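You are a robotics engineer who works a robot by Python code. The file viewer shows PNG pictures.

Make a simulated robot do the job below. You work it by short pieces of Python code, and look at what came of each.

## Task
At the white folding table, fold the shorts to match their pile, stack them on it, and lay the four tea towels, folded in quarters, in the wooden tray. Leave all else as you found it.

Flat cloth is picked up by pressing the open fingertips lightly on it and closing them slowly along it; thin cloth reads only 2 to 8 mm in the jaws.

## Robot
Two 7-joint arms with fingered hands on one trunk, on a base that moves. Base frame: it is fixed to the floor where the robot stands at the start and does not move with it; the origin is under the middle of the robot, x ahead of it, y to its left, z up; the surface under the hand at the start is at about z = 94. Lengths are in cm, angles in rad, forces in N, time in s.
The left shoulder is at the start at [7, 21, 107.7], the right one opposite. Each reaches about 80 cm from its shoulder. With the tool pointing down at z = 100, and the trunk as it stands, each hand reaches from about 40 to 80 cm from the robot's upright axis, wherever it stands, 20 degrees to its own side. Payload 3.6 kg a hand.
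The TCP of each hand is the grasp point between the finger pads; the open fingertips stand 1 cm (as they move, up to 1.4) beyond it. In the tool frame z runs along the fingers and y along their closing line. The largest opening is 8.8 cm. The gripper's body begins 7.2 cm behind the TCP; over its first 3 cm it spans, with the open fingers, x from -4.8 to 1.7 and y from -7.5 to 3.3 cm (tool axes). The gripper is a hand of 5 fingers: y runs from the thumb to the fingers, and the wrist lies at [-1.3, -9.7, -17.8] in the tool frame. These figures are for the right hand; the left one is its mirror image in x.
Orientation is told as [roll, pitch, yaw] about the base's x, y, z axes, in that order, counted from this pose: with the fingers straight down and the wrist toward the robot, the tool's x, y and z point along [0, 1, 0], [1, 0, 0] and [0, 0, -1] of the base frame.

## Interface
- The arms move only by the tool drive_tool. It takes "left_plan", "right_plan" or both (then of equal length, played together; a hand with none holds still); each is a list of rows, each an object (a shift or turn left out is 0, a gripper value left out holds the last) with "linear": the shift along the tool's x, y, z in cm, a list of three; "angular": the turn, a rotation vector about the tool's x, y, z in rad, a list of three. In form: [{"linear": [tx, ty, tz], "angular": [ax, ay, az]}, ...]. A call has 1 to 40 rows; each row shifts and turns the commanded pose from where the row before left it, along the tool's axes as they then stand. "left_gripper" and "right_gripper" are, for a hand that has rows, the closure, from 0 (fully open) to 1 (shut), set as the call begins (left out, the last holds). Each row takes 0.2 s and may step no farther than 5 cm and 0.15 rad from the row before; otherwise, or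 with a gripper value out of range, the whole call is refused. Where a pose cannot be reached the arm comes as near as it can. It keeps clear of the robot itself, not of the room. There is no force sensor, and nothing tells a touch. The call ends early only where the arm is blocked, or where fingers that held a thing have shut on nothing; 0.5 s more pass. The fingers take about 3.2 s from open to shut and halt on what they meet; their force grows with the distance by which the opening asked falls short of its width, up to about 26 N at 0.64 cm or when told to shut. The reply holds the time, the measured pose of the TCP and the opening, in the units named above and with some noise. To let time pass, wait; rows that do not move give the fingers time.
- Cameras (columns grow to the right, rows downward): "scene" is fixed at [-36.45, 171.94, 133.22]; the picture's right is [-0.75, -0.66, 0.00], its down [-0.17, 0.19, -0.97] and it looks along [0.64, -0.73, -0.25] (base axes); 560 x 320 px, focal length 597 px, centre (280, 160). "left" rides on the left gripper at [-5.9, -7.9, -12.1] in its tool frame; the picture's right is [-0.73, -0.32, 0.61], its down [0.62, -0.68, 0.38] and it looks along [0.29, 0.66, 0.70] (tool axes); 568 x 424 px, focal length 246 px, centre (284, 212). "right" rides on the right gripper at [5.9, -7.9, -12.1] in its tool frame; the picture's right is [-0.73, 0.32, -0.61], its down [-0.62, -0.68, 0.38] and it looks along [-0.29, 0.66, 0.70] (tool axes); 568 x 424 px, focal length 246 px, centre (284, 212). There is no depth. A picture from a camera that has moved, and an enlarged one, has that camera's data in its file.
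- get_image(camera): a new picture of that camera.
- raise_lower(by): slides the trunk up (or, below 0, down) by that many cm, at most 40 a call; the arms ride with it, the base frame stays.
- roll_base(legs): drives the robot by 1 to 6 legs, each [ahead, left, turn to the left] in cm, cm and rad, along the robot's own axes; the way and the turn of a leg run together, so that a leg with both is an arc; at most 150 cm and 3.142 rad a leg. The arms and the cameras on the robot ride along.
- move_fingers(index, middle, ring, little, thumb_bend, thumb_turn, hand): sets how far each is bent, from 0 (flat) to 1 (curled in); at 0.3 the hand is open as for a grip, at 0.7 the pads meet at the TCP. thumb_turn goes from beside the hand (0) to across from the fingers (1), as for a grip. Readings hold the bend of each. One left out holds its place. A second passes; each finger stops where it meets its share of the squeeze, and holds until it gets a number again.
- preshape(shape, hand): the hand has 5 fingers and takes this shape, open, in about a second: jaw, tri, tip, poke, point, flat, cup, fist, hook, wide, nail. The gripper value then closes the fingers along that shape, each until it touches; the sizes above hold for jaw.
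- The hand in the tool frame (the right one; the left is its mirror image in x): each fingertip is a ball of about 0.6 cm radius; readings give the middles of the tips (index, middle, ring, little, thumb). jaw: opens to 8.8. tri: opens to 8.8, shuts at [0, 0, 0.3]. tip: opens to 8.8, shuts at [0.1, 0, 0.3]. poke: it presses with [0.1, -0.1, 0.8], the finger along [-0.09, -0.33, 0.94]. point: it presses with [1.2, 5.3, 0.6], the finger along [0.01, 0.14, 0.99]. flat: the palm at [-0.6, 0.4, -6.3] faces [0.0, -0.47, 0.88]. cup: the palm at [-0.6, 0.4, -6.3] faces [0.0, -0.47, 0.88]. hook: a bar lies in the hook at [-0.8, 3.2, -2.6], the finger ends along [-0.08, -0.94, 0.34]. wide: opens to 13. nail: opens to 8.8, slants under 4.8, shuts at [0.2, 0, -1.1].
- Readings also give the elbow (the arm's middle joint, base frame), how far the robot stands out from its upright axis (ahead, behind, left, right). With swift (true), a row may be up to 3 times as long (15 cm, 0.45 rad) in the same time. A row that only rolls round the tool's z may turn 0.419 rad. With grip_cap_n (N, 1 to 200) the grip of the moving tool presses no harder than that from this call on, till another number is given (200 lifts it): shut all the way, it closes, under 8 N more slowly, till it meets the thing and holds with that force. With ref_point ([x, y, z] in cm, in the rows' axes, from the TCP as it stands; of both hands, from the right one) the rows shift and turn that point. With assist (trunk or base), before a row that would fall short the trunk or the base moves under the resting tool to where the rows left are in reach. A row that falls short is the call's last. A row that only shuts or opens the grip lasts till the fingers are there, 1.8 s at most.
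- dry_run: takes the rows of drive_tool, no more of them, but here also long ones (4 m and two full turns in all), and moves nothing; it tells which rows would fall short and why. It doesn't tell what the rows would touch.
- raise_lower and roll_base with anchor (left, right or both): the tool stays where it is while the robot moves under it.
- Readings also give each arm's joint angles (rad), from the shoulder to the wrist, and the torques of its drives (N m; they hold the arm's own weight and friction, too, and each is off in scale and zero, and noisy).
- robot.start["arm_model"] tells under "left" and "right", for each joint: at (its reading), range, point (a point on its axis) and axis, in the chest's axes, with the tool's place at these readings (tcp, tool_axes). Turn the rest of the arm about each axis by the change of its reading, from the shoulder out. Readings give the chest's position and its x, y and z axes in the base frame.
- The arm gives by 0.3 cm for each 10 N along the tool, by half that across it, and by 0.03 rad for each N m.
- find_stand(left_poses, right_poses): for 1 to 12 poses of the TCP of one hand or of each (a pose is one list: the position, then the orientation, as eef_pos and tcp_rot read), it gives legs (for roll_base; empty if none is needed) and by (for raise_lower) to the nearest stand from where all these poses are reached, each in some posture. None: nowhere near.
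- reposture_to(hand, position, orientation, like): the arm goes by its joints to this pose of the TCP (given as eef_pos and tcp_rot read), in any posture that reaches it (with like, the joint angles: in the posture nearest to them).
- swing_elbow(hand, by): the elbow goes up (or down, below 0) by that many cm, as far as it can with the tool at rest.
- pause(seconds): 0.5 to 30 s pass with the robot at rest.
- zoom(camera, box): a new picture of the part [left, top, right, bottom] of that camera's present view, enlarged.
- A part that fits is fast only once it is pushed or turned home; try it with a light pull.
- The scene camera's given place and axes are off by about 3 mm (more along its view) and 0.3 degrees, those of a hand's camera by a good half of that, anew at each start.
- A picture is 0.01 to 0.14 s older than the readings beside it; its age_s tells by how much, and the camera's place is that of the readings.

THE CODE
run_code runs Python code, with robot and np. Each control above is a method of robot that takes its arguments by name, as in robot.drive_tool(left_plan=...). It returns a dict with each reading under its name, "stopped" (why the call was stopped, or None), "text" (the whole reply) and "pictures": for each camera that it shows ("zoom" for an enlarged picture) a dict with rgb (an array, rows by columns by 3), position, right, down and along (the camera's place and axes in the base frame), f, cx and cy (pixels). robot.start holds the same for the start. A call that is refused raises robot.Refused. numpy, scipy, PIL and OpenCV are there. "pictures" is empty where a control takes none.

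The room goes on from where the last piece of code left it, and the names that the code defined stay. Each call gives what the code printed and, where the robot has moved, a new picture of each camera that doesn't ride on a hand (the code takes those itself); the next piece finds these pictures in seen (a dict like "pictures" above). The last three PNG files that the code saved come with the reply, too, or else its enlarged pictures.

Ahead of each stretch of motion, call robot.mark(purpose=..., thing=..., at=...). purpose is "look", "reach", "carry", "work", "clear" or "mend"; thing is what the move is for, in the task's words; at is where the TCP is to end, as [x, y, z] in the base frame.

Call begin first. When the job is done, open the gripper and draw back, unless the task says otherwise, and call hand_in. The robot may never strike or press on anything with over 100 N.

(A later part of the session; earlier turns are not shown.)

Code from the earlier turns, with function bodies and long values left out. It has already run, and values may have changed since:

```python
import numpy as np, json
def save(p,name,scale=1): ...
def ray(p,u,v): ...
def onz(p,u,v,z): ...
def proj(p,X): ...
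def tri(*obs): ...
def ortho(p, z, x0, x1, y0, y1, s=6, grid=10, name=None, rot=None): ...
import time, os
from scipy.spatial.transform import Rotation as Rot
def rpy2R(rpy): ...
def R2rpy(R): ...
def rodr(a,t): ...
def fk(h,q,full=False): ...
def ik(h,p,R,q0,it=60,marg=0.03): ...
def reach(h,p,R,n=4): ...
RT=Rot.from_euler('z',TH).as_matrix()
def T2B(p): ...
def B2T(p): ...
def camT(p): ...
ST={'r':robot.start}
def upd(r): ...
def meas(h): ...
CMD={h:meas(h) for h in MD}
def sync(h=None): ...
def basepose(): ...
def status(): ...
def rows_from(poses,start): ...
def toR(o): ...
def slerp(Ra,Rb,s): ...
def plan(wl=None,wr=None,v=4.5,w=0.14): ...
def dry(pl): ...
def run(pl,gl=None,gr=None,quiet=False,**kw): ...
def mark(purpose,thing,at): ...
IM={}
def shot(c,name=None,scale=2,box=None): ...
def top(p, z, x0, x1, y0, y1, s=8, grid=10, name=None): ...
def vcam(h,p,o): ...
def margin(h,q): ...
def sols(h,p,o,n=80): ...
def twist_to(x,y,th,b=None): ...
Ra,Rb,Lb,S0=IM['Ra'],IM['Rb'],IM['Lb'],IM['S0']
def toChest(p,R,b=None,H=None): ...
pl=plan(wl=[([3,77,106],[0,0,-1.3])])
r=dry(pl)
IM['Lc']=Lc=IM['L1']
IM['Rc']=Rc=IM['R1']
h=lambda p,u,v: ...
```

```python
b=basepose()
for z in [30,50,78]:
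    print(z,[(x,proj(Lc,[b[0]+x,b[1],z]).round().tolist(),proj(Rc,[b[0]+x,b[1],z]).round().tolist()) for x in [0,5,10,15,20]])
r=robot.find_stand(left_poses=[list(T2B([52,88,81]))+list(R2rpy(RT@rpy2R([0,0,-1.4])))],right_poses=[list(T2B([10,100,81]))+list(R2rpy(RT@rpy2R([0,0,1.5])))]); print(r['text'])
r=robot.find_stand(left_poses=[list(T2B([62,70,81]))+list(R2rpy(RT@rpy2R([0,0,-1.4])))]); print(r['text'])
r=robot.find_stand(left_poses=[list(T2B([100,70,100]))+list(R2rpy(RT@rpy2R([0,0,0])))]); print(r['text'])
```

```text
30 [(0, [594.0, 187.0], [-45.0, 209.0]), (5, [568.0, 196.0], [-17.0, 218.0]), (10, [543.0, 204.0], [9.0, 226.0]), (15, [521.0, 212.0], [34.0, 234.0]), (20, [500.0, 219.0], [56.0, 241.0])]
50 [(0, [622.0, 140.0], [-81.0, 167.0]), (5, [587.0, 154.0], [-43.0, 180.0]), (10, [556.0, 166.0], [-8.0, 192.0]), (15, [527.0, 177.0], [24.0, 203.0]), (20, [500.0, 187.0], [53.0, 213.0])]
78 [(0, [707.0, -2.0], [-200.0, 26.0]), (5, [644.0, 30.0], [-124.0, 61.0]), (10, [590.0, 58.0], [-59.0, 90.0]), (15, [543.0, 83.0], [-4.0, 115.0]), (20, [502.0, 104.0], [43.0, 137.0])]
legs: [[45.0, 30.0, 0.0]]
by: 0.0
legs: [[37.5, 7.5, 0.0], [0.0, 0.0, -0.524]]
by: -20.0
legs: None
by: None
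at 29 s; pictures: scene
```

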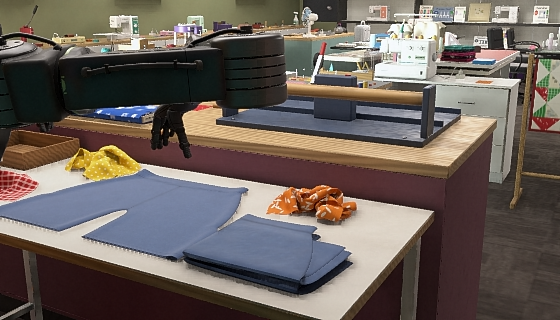

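```python
def segd(a,b,c,d):
    t=np.linspace(0,1,9)[:,None]; A=a+(b-a)*t; B=c+(d-c)*t; return np.linalg.norm(A[:,None]-B[None],axis=2).min()
def caps(h,q):
    p,R,pts,_=fk(h,q,True); return [(pts[1],pts[3],5.5),(pts[3],pts[5],5),(pts[5],p+R@[0,-1,-8],4.5),(p+R@[0,0,-6],p,3)]
def armgap(ql,qr): return min(segd(a,b,c,d)-r1-r2 for a,b,r1 in caps('left',ql) for c,d,r2 in caps('right',qr))
def bodygap(h,q):
    g=99
    for a,b,r in caps(h,q)[1:]:
        X=a+(b-a)*np.linspace(0,1,7)[:,None]; d=np.maximum(np.maximum([-12,-13,-21]-X,X-[15,13,12]),0); g=min(g,np.linalg.norm(d,axis=1).min()-r)
    return g
SEEDS=[np.array(s) for s in ([1.2,.8,-1.6,1.8,1.2,-.8,0.],[1.7,1.1,-2.0,1.8,1.7,-.8,0.],[.6,.9,-.9,1.9,.9,-1.,.2],[1.6,.4,-2.1,1.4,1.5,-.6,.3])]
def best(h,p,o,b=None,H=None):
    pc,Rc_=toChest(p,o,b,H); bq=None;bm=-1
    for s in SEEDS:
        q,e=ik(h,pc,Rc_,s,it=30)
        if e<3e-3:
            m=min(margin(h,q).min(),(q[3]-.25))
            if m>bm: bq,bm=q,m
    return bq,bm
def pair(pl,ol,pr,orr,b,H):
    ql,ml=best('left',pl,ol,b,H)
    if ql is None: return -1,0,0
    qr,mr=best('right',pr,orr,b,H)
    if qr is None: return -1,0,0
    return min(ml,mr),armgap(ql,qr),min(bodygap('left',ql),bodygap('right',qr))
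t0=time.time()
W0,W1,H0,H1=[51,88.5,81],[51,52,83],[11,100,81],[11,41,83]
for name,(l0,r0,l1,r1) in dict(A=(W0,H0,W1,H1),D=(H0,W0,H1,W1)).items():
  for th in ([0,-.3] if name=='A' else [0,.3]):
    for H in [116]:
      print(name,th,H)
      for Y in range(30,115,10):
        print('  ',Y,np.array(pair(l0,[0,0,-1.4],r0,[0,0,1.4],[-13,Y,th],H)),np.array(pair(l1,[0,0,-1.4],r1,[0,0,1.4],[-13,Y,th],H)))
print(time.time()-t0)
```

```text
A 0 116
   30 [-1  0  0] [ 0.2  16.12  3.34]
   40 [-1  0  0] [ 0.06 22.61  3.35]
   50 [-1  0  0] [-1  0  0]
   60 [-1  0  0] [-1  0  0]
   70 [0.08 2.23 3.46] [-1  0  0]
   80 [0.29 7.3  3.34] [-1  0  0]
   90 [-1  0  0] [-1  0  0]
   100 [-1  0  0] [-1  0  0]
   110 [-1  0  0] [-1  0  0]
A -0.3 116
   30 [-1  0  0] [ 0.36 14.53  0.93]
   40 [-1  0  0] [ 0.25 21.97  3.75]
   50 [-1  0  0] [ 0.14 28.77  6.61]
   60 [-1  0  0] [ 0.16 31.05  9.51]
   70 [-1  0  0] [ 0.31 31.05 14.5 ]
   80 [ 0.16  9.16 -0.12] [-1  0  0]
   90 [ 0.4  14.69  1.63] [-1  0  0]
   100 [ 0.27 19.26  4.52] [-1  0  0]
   110 [-1  0  0] [-1  0  0]
D 0 116
   30 [-1  0  0] [-1  0  0]
   40 [-1  0  0] [-1  0  0]
   50 [-1  0  0] [ 0.05 10.28  3.35]
   60 [-1  0  0] [0.33 7.8  3.35]
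   70 [-1  0  0] [0.1  2.69 3.72]
   80 [-1  0  0] [-1  0  0]
   90 [-1  0  0] [-1  0  0]
   100 [ 0.09 23.51  3.35] [-1  0  0]
   110 [ 0.09 16.12  3.35] [-1  0  0]
D 0.3 116
   30 [-1  0  0] [-1  0  0]
   40 [-1  0  0] [ 0.22 19.21  4.32]
   50 [-1  0  0] [ 0.4  14.56  1.48]
   60 [-1  0  0] [0.16 8.47 0.43]
   70 [ 0.15 30.93 15.56] [-1  0  0]
   80 [ 0.21 31.05 10.34] [-1  0  0]
   90 [ 0.18 30.48  7.37] [-1  0  0]
   100 [ 0.28 23.87  4.53] [-1  0  0]
   110 [ 0.4  16.44  1.64] [-1  0  0]
1.687258005142212
at 29 s; pictures: none, as the robot has not moved
```

```python
W0,W1,H0,H1=[51.5,88,81],[51.5,52,83],[9.5,100,81],[9.5,41,83]
res=[]
for H in [110,116,122]:
  for th in [-.2,-.35,-.5,-.65]:
    for X in [-13,-16,-19]:
      for Y in range(85,118,5):
        m,g,bg=pair(W0,[0,0,-1.45],H0,[0,0,1.45],[X,Y,th],H)
        if m>0: res.append((round(min(m,.4)+min(bg,6)*.05,2),H,th,X,Y,round(m,2),round(g,1),round(bg,1)))
for x in sorted(res,reverse=True)[:14]: print(x)
res=[]
for H in [110,116,122]:
  for th in [-.2,-.35,-.5,-.65]:
    for X in [-13,-16,-19]:
      for Y in range(55,90,5):
        m,g,bg=pair(W1,[0,0,-1.45],H1,[0,0,1.45],[X,Y,th],H)
        if m>0: res.append((round(min(m,.4)+min(bg,6)*.05,2),H,th,X,Y,round(m,2),round(g,1),round(bg,1)))
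for x in sorted(res,reverse=True)[:14]: print(x)
```

```text
(0.7, 122, -0.5, -13, 105, np.float64(0.46), np.float64(22.4), np.float64(6.8))
(0.7, 122, -0.65, -13, 110, np.float64(0.53), np.float64(25.4), np.float64(9.4))
(0.7, 122, -0.65, -13, 105, np.float64(0.55), np.float64(23.7), np.float64(6.7))
(0.7, 122, -0.65, -16, 105, np.float64(0.48), np.float64(19.4), np.float64(8.8))
(0.7, 122, -0.65, -16, 100, np.float64(0.47), np.float64(19.5), np.float64(6.2))
(0.7, 116, -0.5, -16, 105, np.float64(0.4), np.float64(19.3), np.float64(7.0))
(0.7, 116, -0.65, -13, 115, np.float64(0.4), np.float64(25.1), np.float64(9.1))
(0.7, 116, -0.65, -16, 110, np.float64(0.5), np.float64(21.9), np.float64(8.6))
(np.float64(0.7), 116, -0.65, -16, 105, np.float64(0.52), np.float64(20.3), np.float64(5.9))
(0.7, 116, -0.65, -19, 105, np.float64(0.41), np.float64(17.5), np.float64(8.0))
(0.7, 110, -0.65, -16, 110, np.float64(0.4), np.float64(19.9), np.float64(7.1))
(0.7, 110, -0.65, -19, 105, np.float64(0.51), np.float64(16.4), np.float64(6.5))
(np.float64(0.69), 116, -0.65, -13, 110, np.float64(0.39), np.float64(23.9), np.float64(6.5))
(np.float64(0.69), 110, -0.65, -16, 115, np.float64(0.39), np.float64(20.8), np.float64(10.1))
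(0.7, 122, -0.5, -13, 70, np.float64(0.51), np.float64(31.1), np.float64(16.9))
(0.7, 122, -0.5, -13, 65, np.float64(0.46), np.float64(31.1), np.float64(14.5))
(0.7, 122, -0.5, -13, 60, np.float64(0.4), np.float64(31.1), np.float64(12.3))
(0.7, 122, -0.5, -16, 65, np.float64(0.41), np.float64(31.1), np.float64(16.9))
(0.7, 122, -0.5, -16, 60, np.float64(0.5), np.float64(31.1), np.float64(14.8))
(0.7, 122, -0.5, -16, 55, np.float64(0.48), np.float64(31.1), np.float64(12.6))
(0.7, 122, -0.65, -13, 75, np.float64(0.52), np.float64(31.1), np.float64(21.3))
(0.7, 122, -0.65, -13, 70, np.float64(0.62), np.float64(31.1), np.float64(18.5))
(0.7, 122, -0.65, -13, 65, np.float64(0.56), np.float64(31.1), np.float64(15.8))
(0.7, 122, -0.65, -13, 60, np.float64(0.52), np.float64(31.1), np.float64(13.2))
(0.7, 122, -0.65, -13, 55, np.float64(0.49), np.float64(31.1), np.float64(10.5))
(0.7, 122, -0.65, -16, 70, np.float64(0.54), np.float64(31.1), np.float64(20.7))
(0.7, 122, -0.65, -16, 65, np.float64(0.61), np.float64(31.1), np.float64(17.9))
(0.7, 122, -0.65, -16, 60, np.float64(0.57), np.float64(31.1), np.float64(15.3))
at 29 s; pictures: none, as the robot has not moved
```

```python
def drive(x,y,th,**kw):
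    r=upd(robot.roll_base(legs=[twist_to(x,y,th)],**kw)); sync(); status(); return r
mark('reach','shorts',[35,96,106])
drive(-15.5,102.5,-.65)
shot('left','L1'); shot('right','R1')
```

```text
t 32.8 stopped None base [-15.61 101.82  -0.65] H 122.81 out [50.0, 27.0, 56.0, 55.0]
  left [ 34.08  94.9  105.9 ] [-0.    0.   -1.95] w 8.79 err [0. 0. 0.] q [ 0.93  1.2  -0.76  1.97  1.83 -1.31 -0.65] elb [ 28.21 129.97 116.7 ]
  right [  7.88  62.1  105.94] [-0.    0.    0.65] w 8.79 err [0. 0. 0.] q [ 1.74  1.19 -1.74  2.1   1.91 -0.94 -0.49] elb [-28.22  50.71 124.8 ]
at 33 s; pictures: scene, L1.png, R1.png
```

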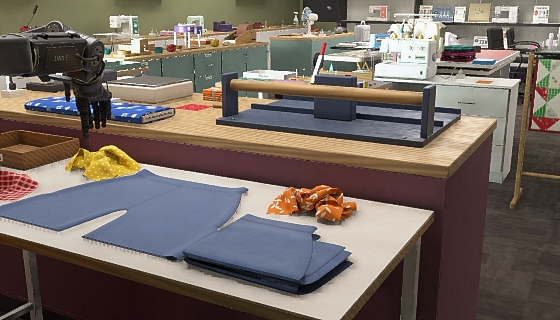

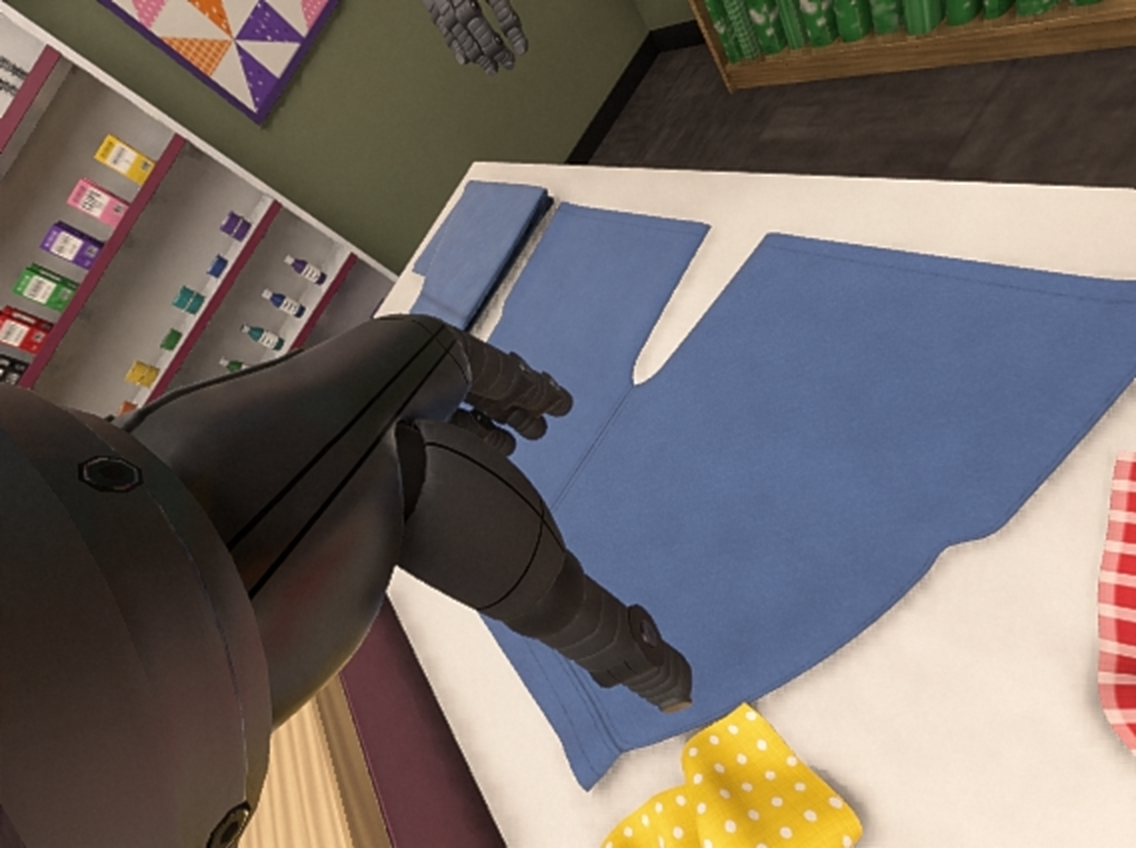

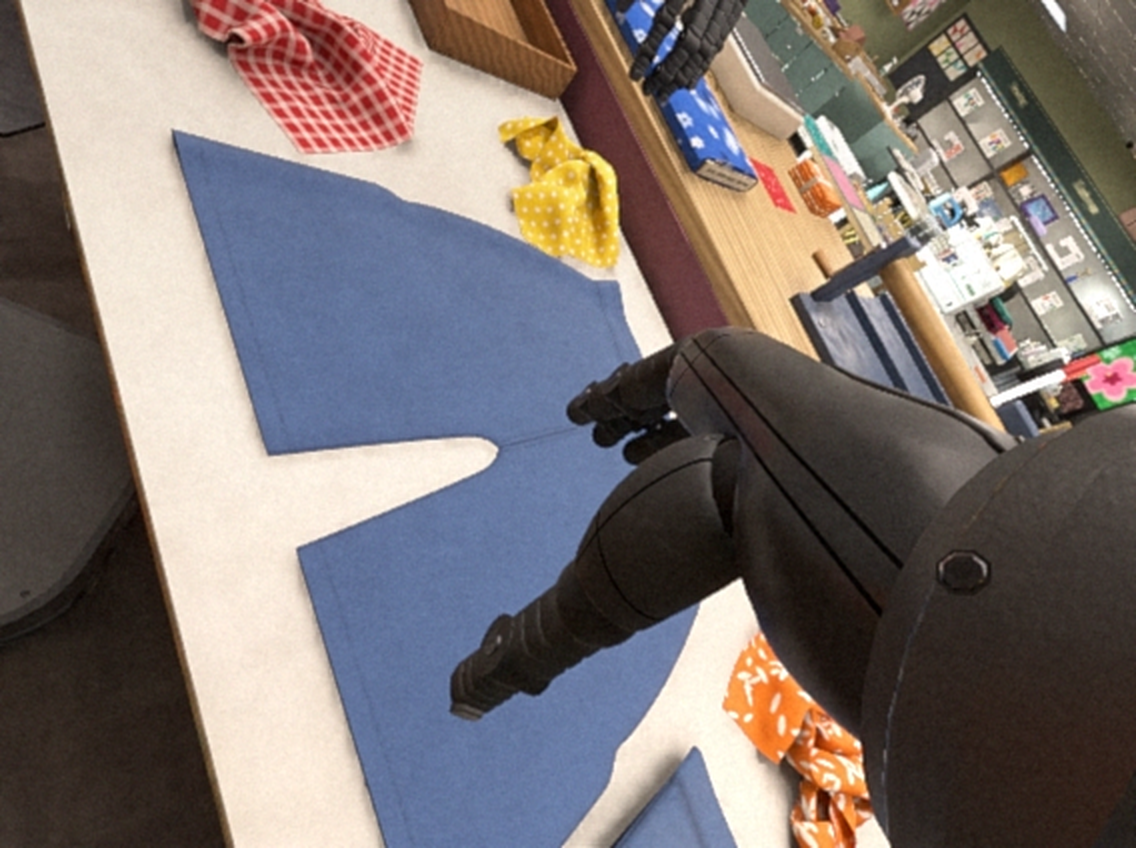

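```python
IM['Ld']=Ld=IM['L1'];IM['Rd']=Rd=IM['R1']
print('waist L corner',tri(h(Ld,587,790),h(Rd,619,282),(Rb,150,74.5)))
print('waistband L',tri(h(Ld,622,753),h(Rd,596,281),(Rb,137,80)))
print('hem outer L',tri(h(Lb,1103,433),h(Rd,172,129)))
print('hem inner L',tri(h(Ld,768,234),h(Rd,268,455)))
print('hem inner R',tri(h(Ld,710,226),h(Rd,297,548)))
print('crotch',tri(h(Ld,636,384),h(Rd,498,448)))
top(Ld,80.3,0,66,30,112,s=12,name='o2')
pl=plan(wl=[([51,88,88],[0,0,-1.55])],wr=[([9.5,99.3,88],[0,0,1.5])]); r=dry(pl)
if 'short' not in r['text']:
    mark('reach','shorts',[51,88,88]); run(pl,gl=.45,gr=.45)
    print(ST['r']['left_fingertips'],ST['r']['right_fingertips'],ST['r']['left_bend'])
    shot('left','L1'); shot('right','R1')
```

```text
waist L corner (array([54.88, 89.5 , 81.04]), [0.56, 0.48, 0.09])
waistband L (array([51.13, 89.92, 80.42]), [0.51, 0.24, 0.28])
hem outer L (array([  7.35, 102.03,  80.45]), [0.19, 0.19])
hem inner L (array([ 6.85, 73.89, 80.37]), [0.19, 0.19])
hem inner R (array([ 6.93, 66.94, 80.55]), [0.1, 0.1])
crotch (array([25.58, 70.4 , 80.25]), [0.19, 0.19])
10 rows: every row is in reach
left fingertips at the last pose, as now bent (base frame): [[108.5, 65.4, 87.8], [108.7, 64.0, 87.7], [109.0, 62.6, 88.0], [109.5, 61.4, 89.6], [118.2, 67.2, 87.9]]
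right fingertips at the last pose, as now bent (base frame): [[120.3, 110.3, 87.9], [120.6, 109.0, 87.8], [120.8, 107.6, 88.1], [120.8, 106.3, 89.7], [110.6, 108.4, 88.0]]
t 35.9 stopped None base [-15.61 101.83  -0.65] H 122.81 out [68.0, 27.0, 47.0, 28.0]
  left [51.05 88.05 88.01] [ 0.    0.01 -1.56] w 4.87 err [0.05 0.05 0.01] q [ 0.94  0.73 -0.94  1.03  1.58 -1.03 -0.9 ] elb [ 30.11 116.98 109.9 ]
  right [ 9.45 99.35 88.04] [-0.   0.   1.5] w 4.87 err [-0.05  0.05  0.04] q [ 1.32  0.09 -1.94  1.98  1.31 -0.69 -0.24] elb [  0.46  63.13 114.1 ]
[[-0.56, 2.96, 0.44], [0.9, 3.02, 0.27], [2.2, 3.04, 0.03], [3.55, 3.21, -1.0], [-0.01, -3.17, 0.3]] [[0.55, 3.01, 0.37], [-0.93, 3.0, 0.29], [-2.36, 3.1, 0.0], [-3.63, 3.22, -1.01], [0.04, -3.09, 0.24]] [0.47, 0.48, 0.48, 0.48, 0.48, 1.0]
at 36 s; pictures: scene, o2.png, L1.png, R1.png
```

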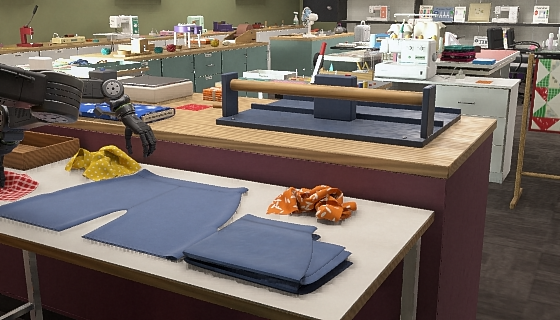

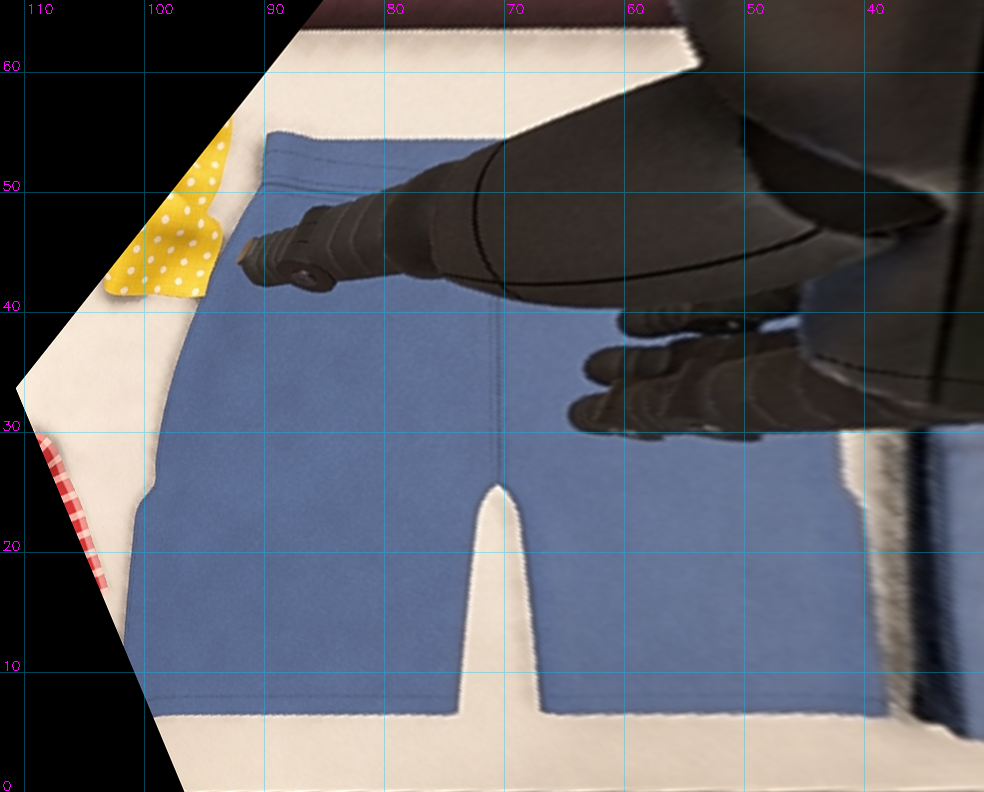

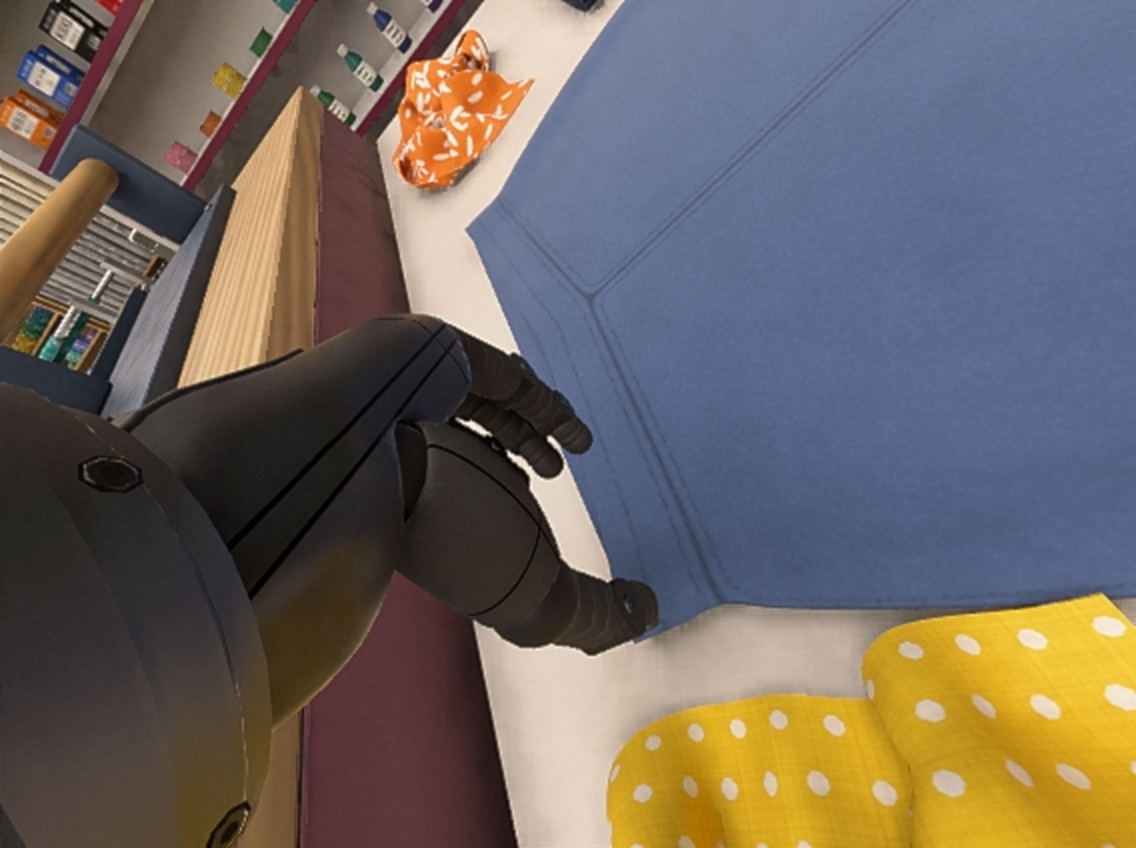

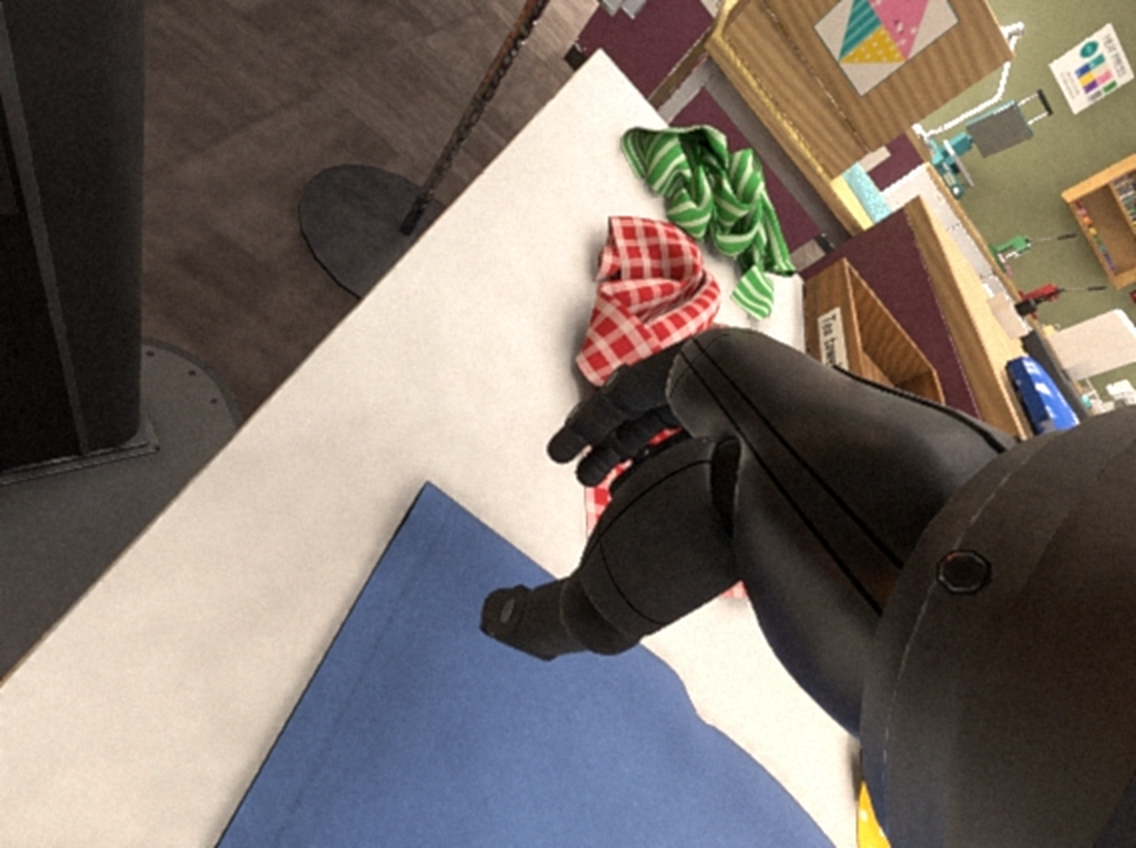

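```python
L1,R1=IM['L1'],IM['R1']
b=basepose(); Rb_=Rot.from_euler('z',b[2]).as_matrix()
print('column',Rb_.T@(onz(R1,70,220,25.5)-[b[0],b[1],0]),Rb_.T@(onz(R1,0,237,25.5)-[b[0],b[1],0]))
print('hem corner',onz(R1,214,241,80.4),'waistband',onz(L1,360,301.5,80.5),onz(L1,318,321,81))
pl=plan(wl=[([51.7,87.7,82.3],None,3),([51.7,87.7,80.8],None,.6)],wr=[([9.2,99.8,82.3],[0,0,1.55],3),([9.2,99.8,80.8],None,.6)])
mark('reach','shorts',[51.7,87.7,80.8]); run(pl)
def tips(h):
    p,R=meas(h); return p+np.array(ST['r'][h+'_fingertips'])@R.T
print(tips('left'),tips('right'),ST['r']['left_bend'],ST['r']['right_bend'])
shot('left','L1'); shot('right','R1')
```

```text
column [-6.84 10.64 25.5 ] [-6.19 -1.04 25.5 ]
hem corner [  7.09 102.07  80.4 ] waistband [50.71 90.12 80.5 ] [54.48 89.86 81.  ]
t 37.5 stopped None base [-15.61 101.83  -0.65] H 122.74 out [69.0, 27.0, 44.0, 28.0]
  left [51.73 87.68 81.18] [ 0.   -0.01 -1.55] w 4.87 err [ 0.03 -0.02  0.38] q [ 0.91  0.56 -0.89  0.69  1.62 -0.97 -1.16] elb [ 28.94 112.53 107.6 ]
  right [ 9.11 99.87 81.1 ] [-0.    0.01  1.55] w 4.83 err [-0.09  0.07  0.3 ] q [ 1.2   0.04 -2.05  1.8   1.32 -0.61 -0.41] elb [  0.27  65.11 110.3 ]
[[51.25 84.7  80.77]
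 [52.71 84.68 80.94]
 [54.13 84.65 81.2 ]
 [55.36 84.56 82.21]
 [51.65 90.84 80.85]] [[  8.63 102.89  80.71]
 [ 10.11 102.85  80.79]
 [ 11.54 102.91  81.09]
 [ 12.81 103.01  82.1 ]
 [  8.99  96.78  80.88]] [0.48, 0.49, 0.48, 0.48, 0.48, 1.0] [0.48, 0.48, 0.48, 0.48, 0.48, 1.0]
at 38 s; pictures: scene, L1.png, R1.png
```

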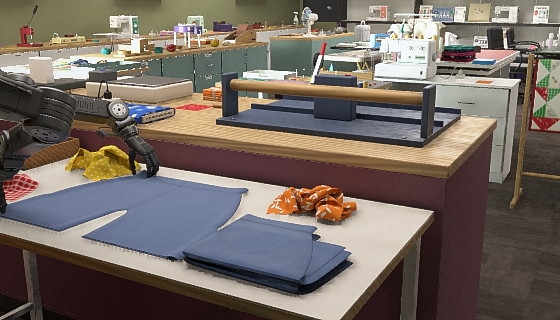

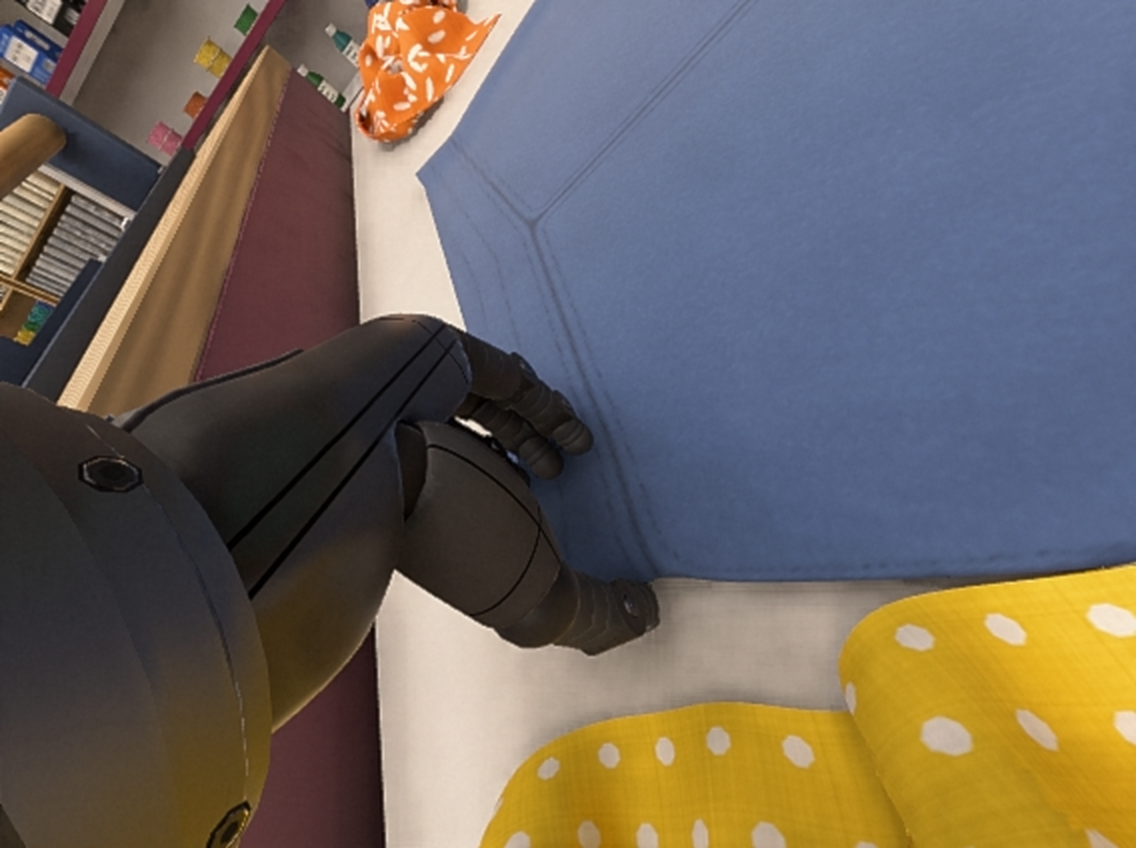

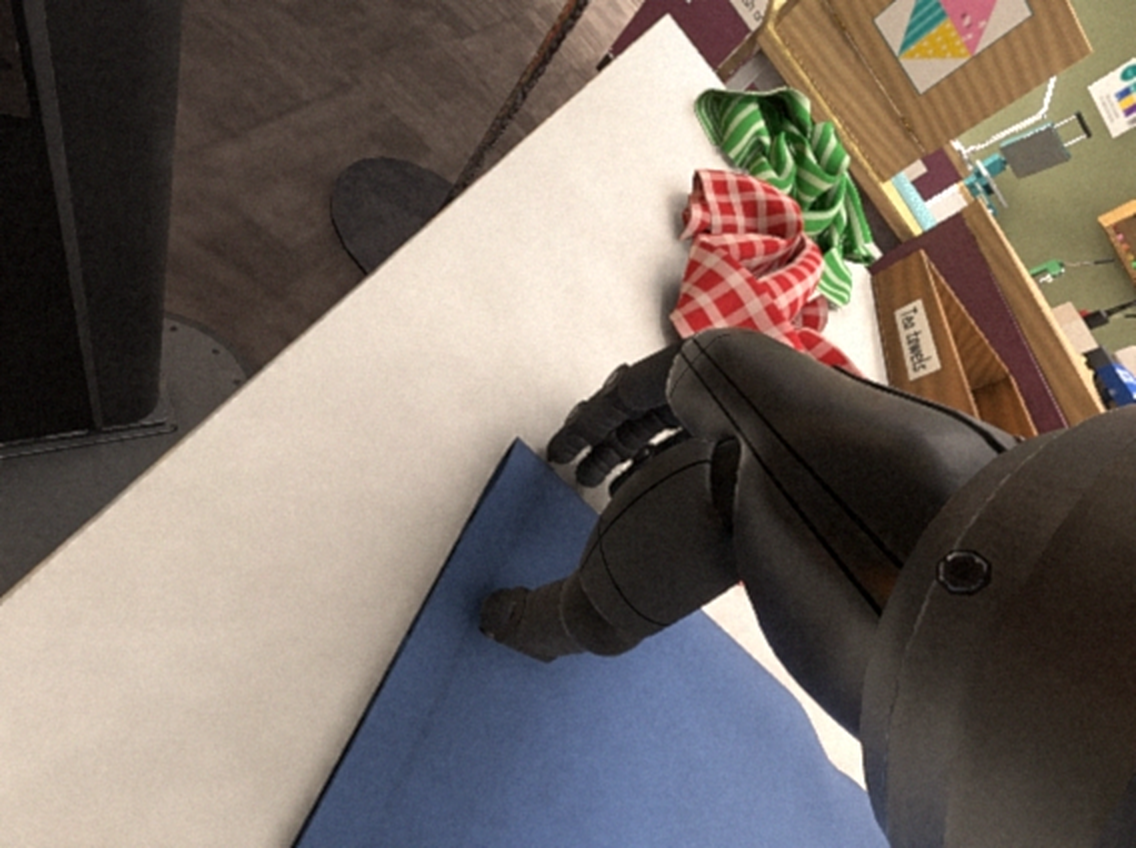

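```python
def hold(n,hands): return {h:[CMD[h]]*n for h in hands}
def cat(*pls):
    return {h:sum([p[h] for p in pls],[]) for h in pls[0]}
def lin(n,tg,start=None):
    out={}
    for h,(p,o) in tg.items():
        p0,R0_=(start or CMD)[h]; p=p0 if p is None else np.array(p,float); R=R0_ if o is None else toR(o)
        out[h]=[(p0+(p-p0)*j/n,slerp(R0_,R,j/n)) for j in range(1,n+1)]
    return out
def last(pl): return {h:pl[h][-1] for h in pl}
a=lin(9,{'left':([51.7,86.2,80.9],None),'right':([9.2,98.3,80.9],None)}); a=cat(a,lin(3,{'left':(None,None),'right':(None,None)},last(a)))
mark('work','shorts',[51.7,86.2,80.9]); run(a,gl=1,gr=1)
print(tips('left'),tips('right'),ST['r']['left_bend'],ST['r']['right_bend'])
shot('left','L1'); shot('right','R1')
```

```text
t 40.4 stopped None base [-15.61 101.83  -0.65] H 122.72 out [69.0, 27.0, 43.0, 28.0]
  left [51.85 86.07 81.28] [ 0.   -0.   -1.55] w 0.0 err [ 0.15 -0.13  0.38] q [ 0.95  0.51 -0.89  0.61  1.6  -0.97 -1.17] elb [ 28.93 110.58 108.  ]
  right [ 9.06 98.26 81.13] [-0.    0.    1.55] w 0.0 err [-0.14 -0.04  0.23] q [ 1.21  0.09 -2.05  1.82  1.35 -0.6  -0.46] elb [ -0.42  63.83 110.7 ]
[[51.33 85.45 80.82]
 [52.49 85.45 80.96]
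 [54.27 86.11 81.07]
 [55.37 86.01 82.32]
 [51.79 86.94 81.05]] [[ 8.51 98.21 80.73]
 [10.03 98.33 80.75]
 [11.27 98.05 81.21]
 [12.56 98.28 82.15]
 [ 9.1  97.16 80.97]] [0.67, 0.7, 0.71, 0.72, 0.7, 1.0] [0.71, 0.71, 0.72, 0.72, 0.65, 1.0]
at 41 s; pictures: scene, L1.png, R1.png
```

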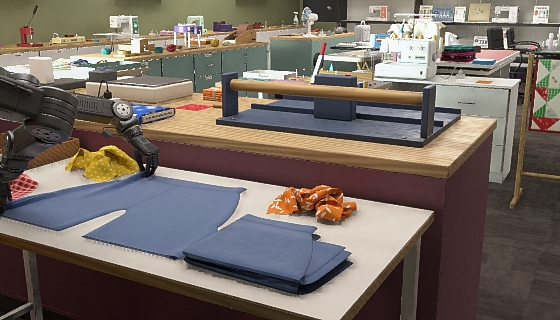

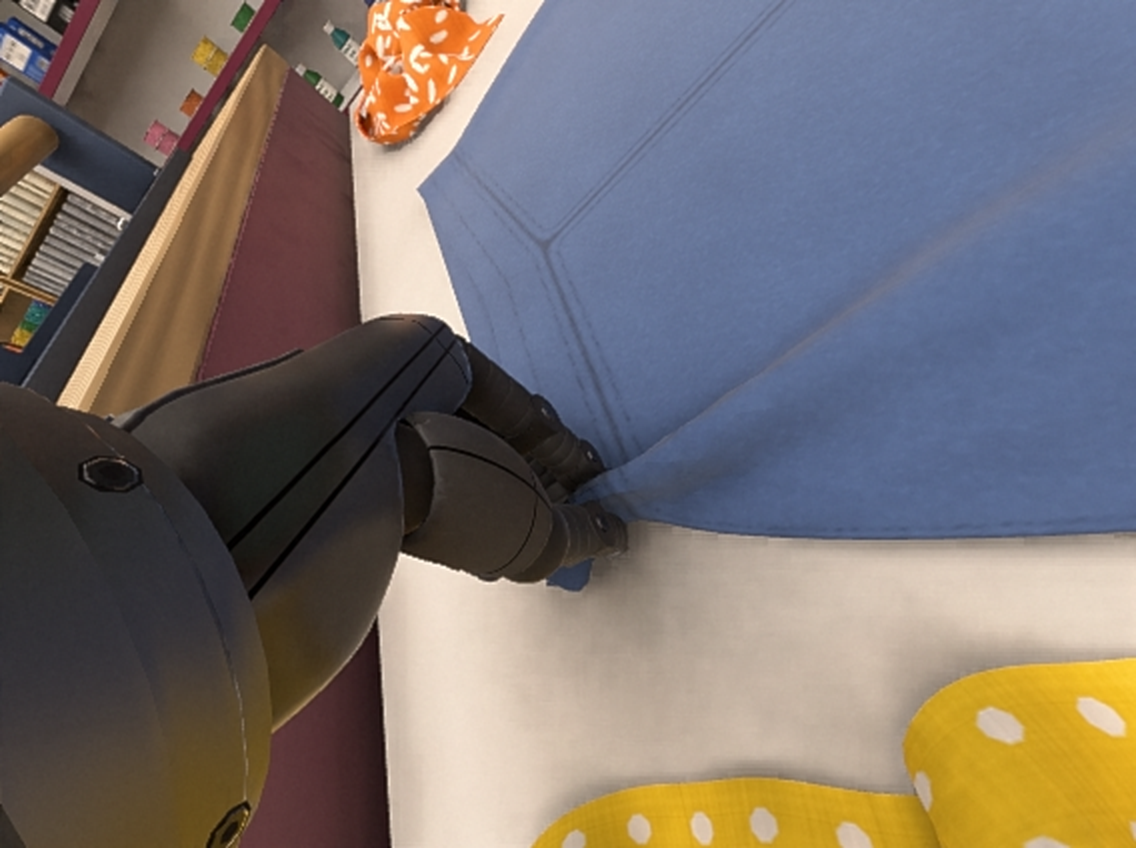

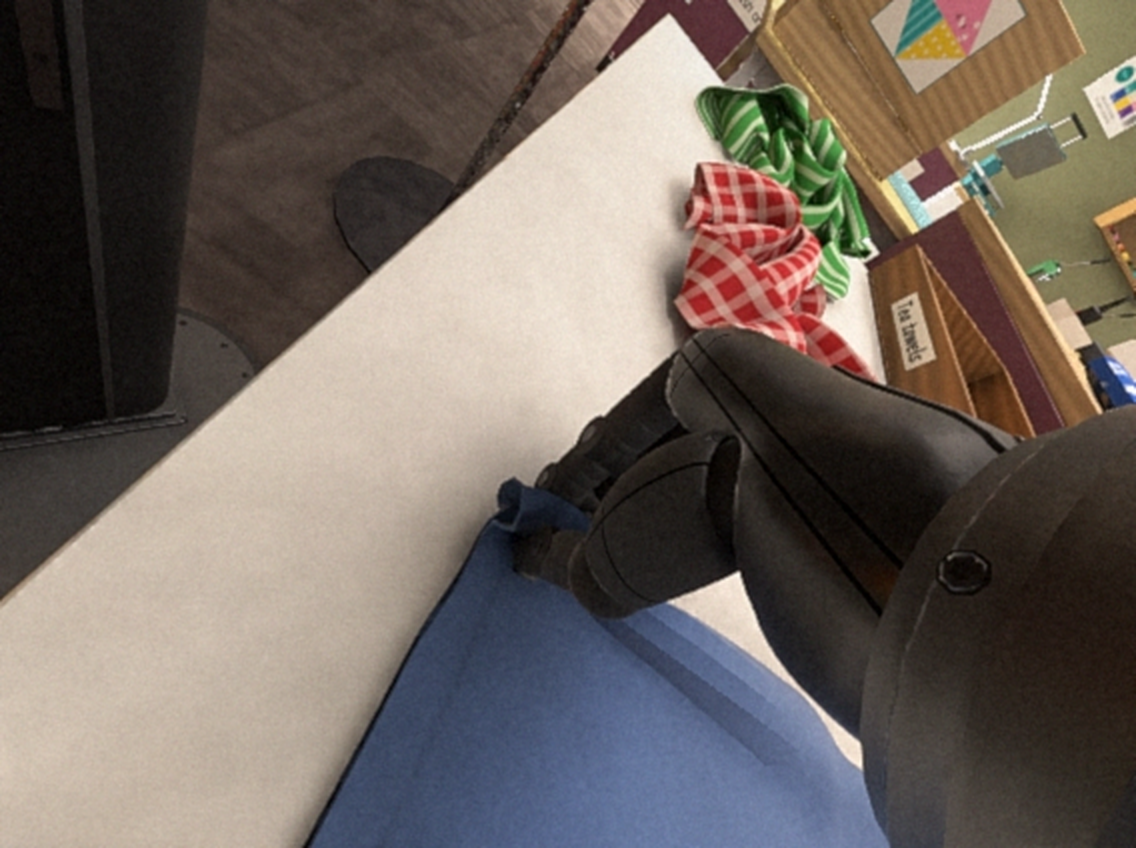

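```python
pl=plan(wl=[([51.7,85,84],None,1.5),([51.7,80.3,88.5],[0,-.15,-1.7],2)],wr=[([9.2,96.5,86],None,2),([9.2,87.4,97],[0,0,1.39],3)]); r=dry(pl)
mark('work','shorts',[51.7,80.3,88.5]); run(pl)
shot('left','L1'); shot('right','R1'); shot('scene','S1',2,[0,110,300,280])
```

```text
8 rows: every row is in reach
left fingertips at the last pose, as now bent (base frame): [[105.3, 64.2, 88.2], [105.4, 63.0, 88.3], [106.1, 61.3, 88.4], [106.3, 60.2, 89.5], [106.7, 63.7, 88.1]]
right fingertips at the last pose, as now bent (base frame): [[103.8, 107.5, 96.7], [103.9, 106.1, 96.7], [103.8, 104.7, 97.0], [103.9, 103.5, 98.0], [102.7, 106.8, 96.8]]
t 43.8 stopped None base [-15.61 101.83  -0.65] H 122.79 out [72.0, 27.0, 41.0, 40.0]
  left [51.81 80.32 88.49] [ 0.   -0.15 -1.7 ] w 0.0 err [ 0.11  0.02 -0.01] q [ 1.09  0.41 -0.81  0.5   1.67 -1.12 -1.33] elb [ 29.68 106.94 111.1 ]
  right [ 9.04 87.41 97.02] [-0.    0.    1.39] w 0.0 err [-0.16  0.01  0.02] q [ 1.55  0.5  -1.83  2.2   1.67 -0.76 -0.46] elb [ -7.82  54.18 121.4 ]
at 44 s; pictures: scene, L1.png, R1.png, S1.png
```

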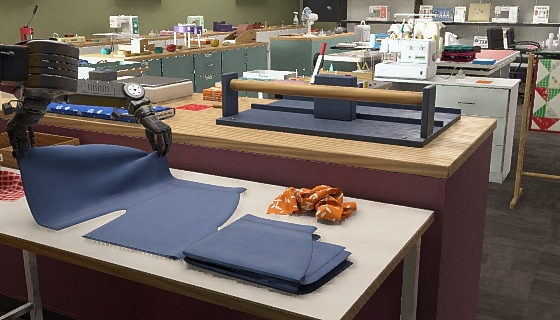

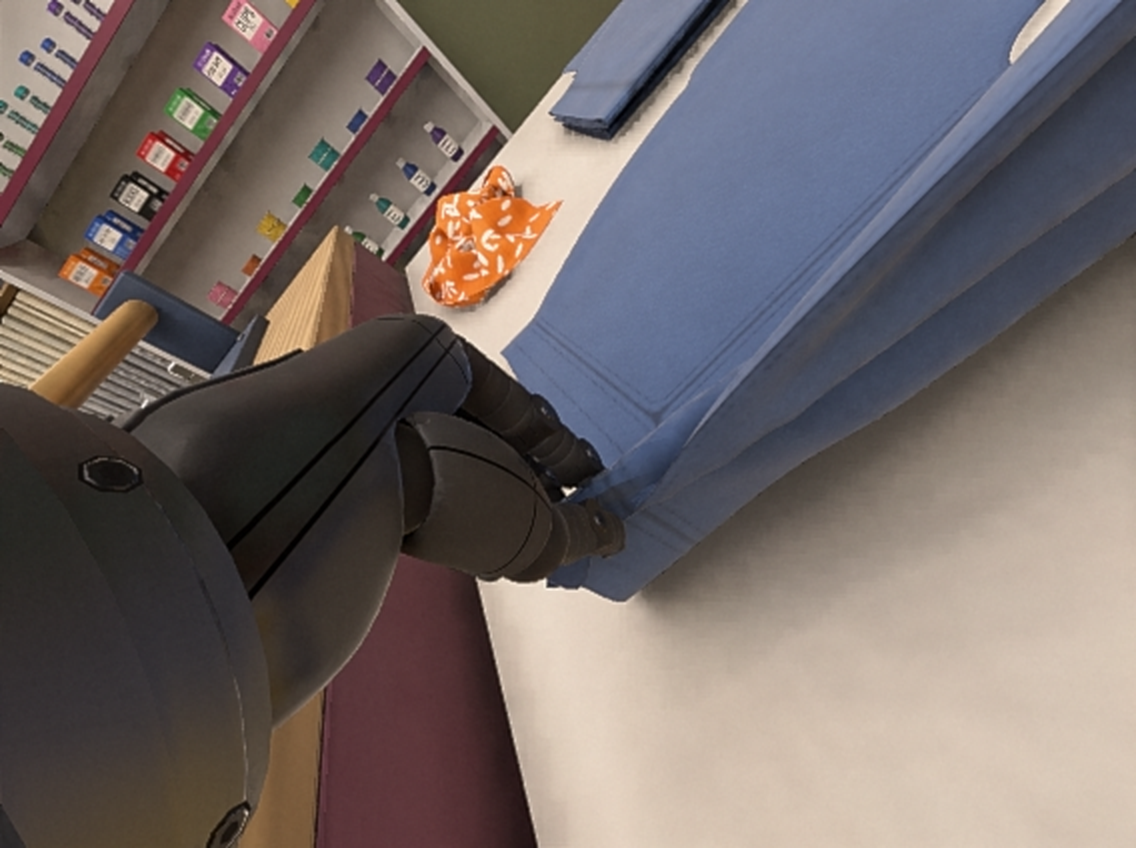

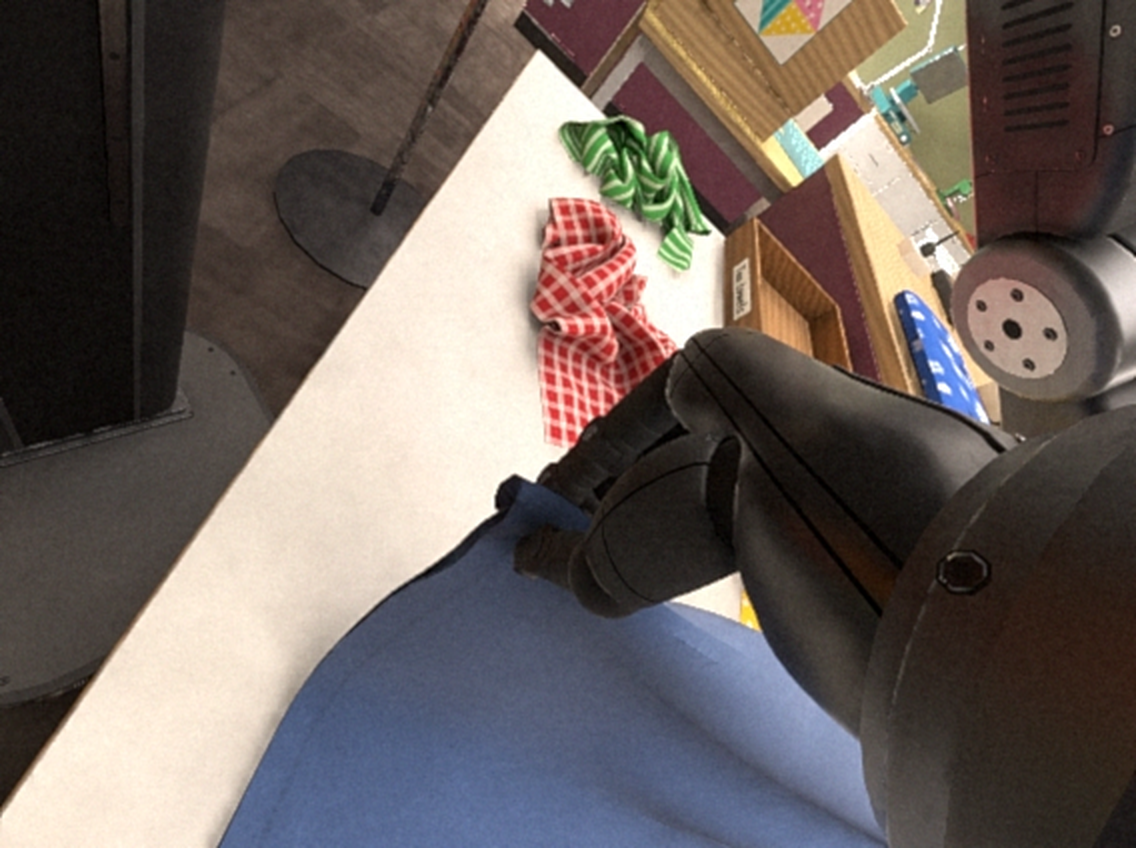

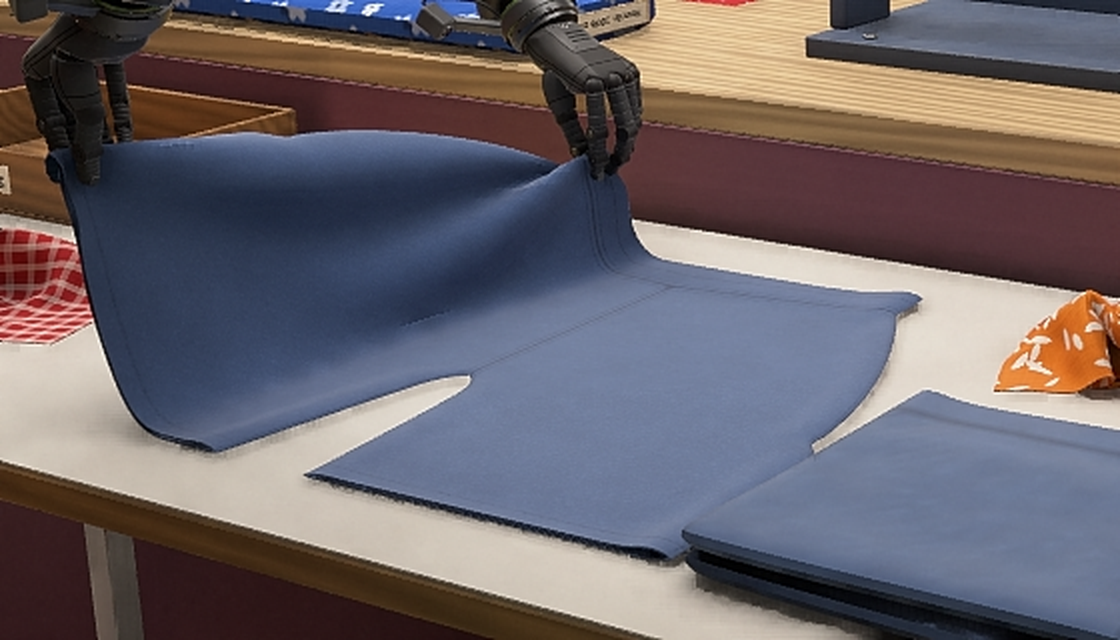

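```python
b=basepose(); C=np.array([111.7,70.3]); w=.33
Rz=np.array([[np.cos(w),-np.sin(w)],[np.sin(w),np.cos(w)]]); e=C+Rz@(b[:2]-C); print(e)
mark('work','shorts',[51.7,60.3,88.5])
drive(e[0],e[1],b[2]+w)
shot('left','L1'); shot('right','R1'); shot('scene','S1',2,[0,110,300,280])
```

```text
[-18.95  58.88]
t 46.7 stopped None base [-19.83  58.91  -0.32] H 122.79 out [72.0, 27.0, 41.0, 40.0]
  left [51.51 59.81 88.48] [ 0.   -0.15 -1.38] w 0.0 err [0. 0. 0.] q [ 1.09  0.41 -0.81  0.5   1.67 -1.12 -1.33] elb [ 22.07  77.9  111.  ]
  right [ 8.67 52.92 97.  ] [-0.    0.    1.72] w 0.0 err [0. 0. 0.] q [ 1.55  0.5  -1.83  2.2   1.67 -0.76 -0.46] elb [  3.15  16.   121.4 ]
at 47 s; pictures: scene, L1.png, R1.png, S1.png
```

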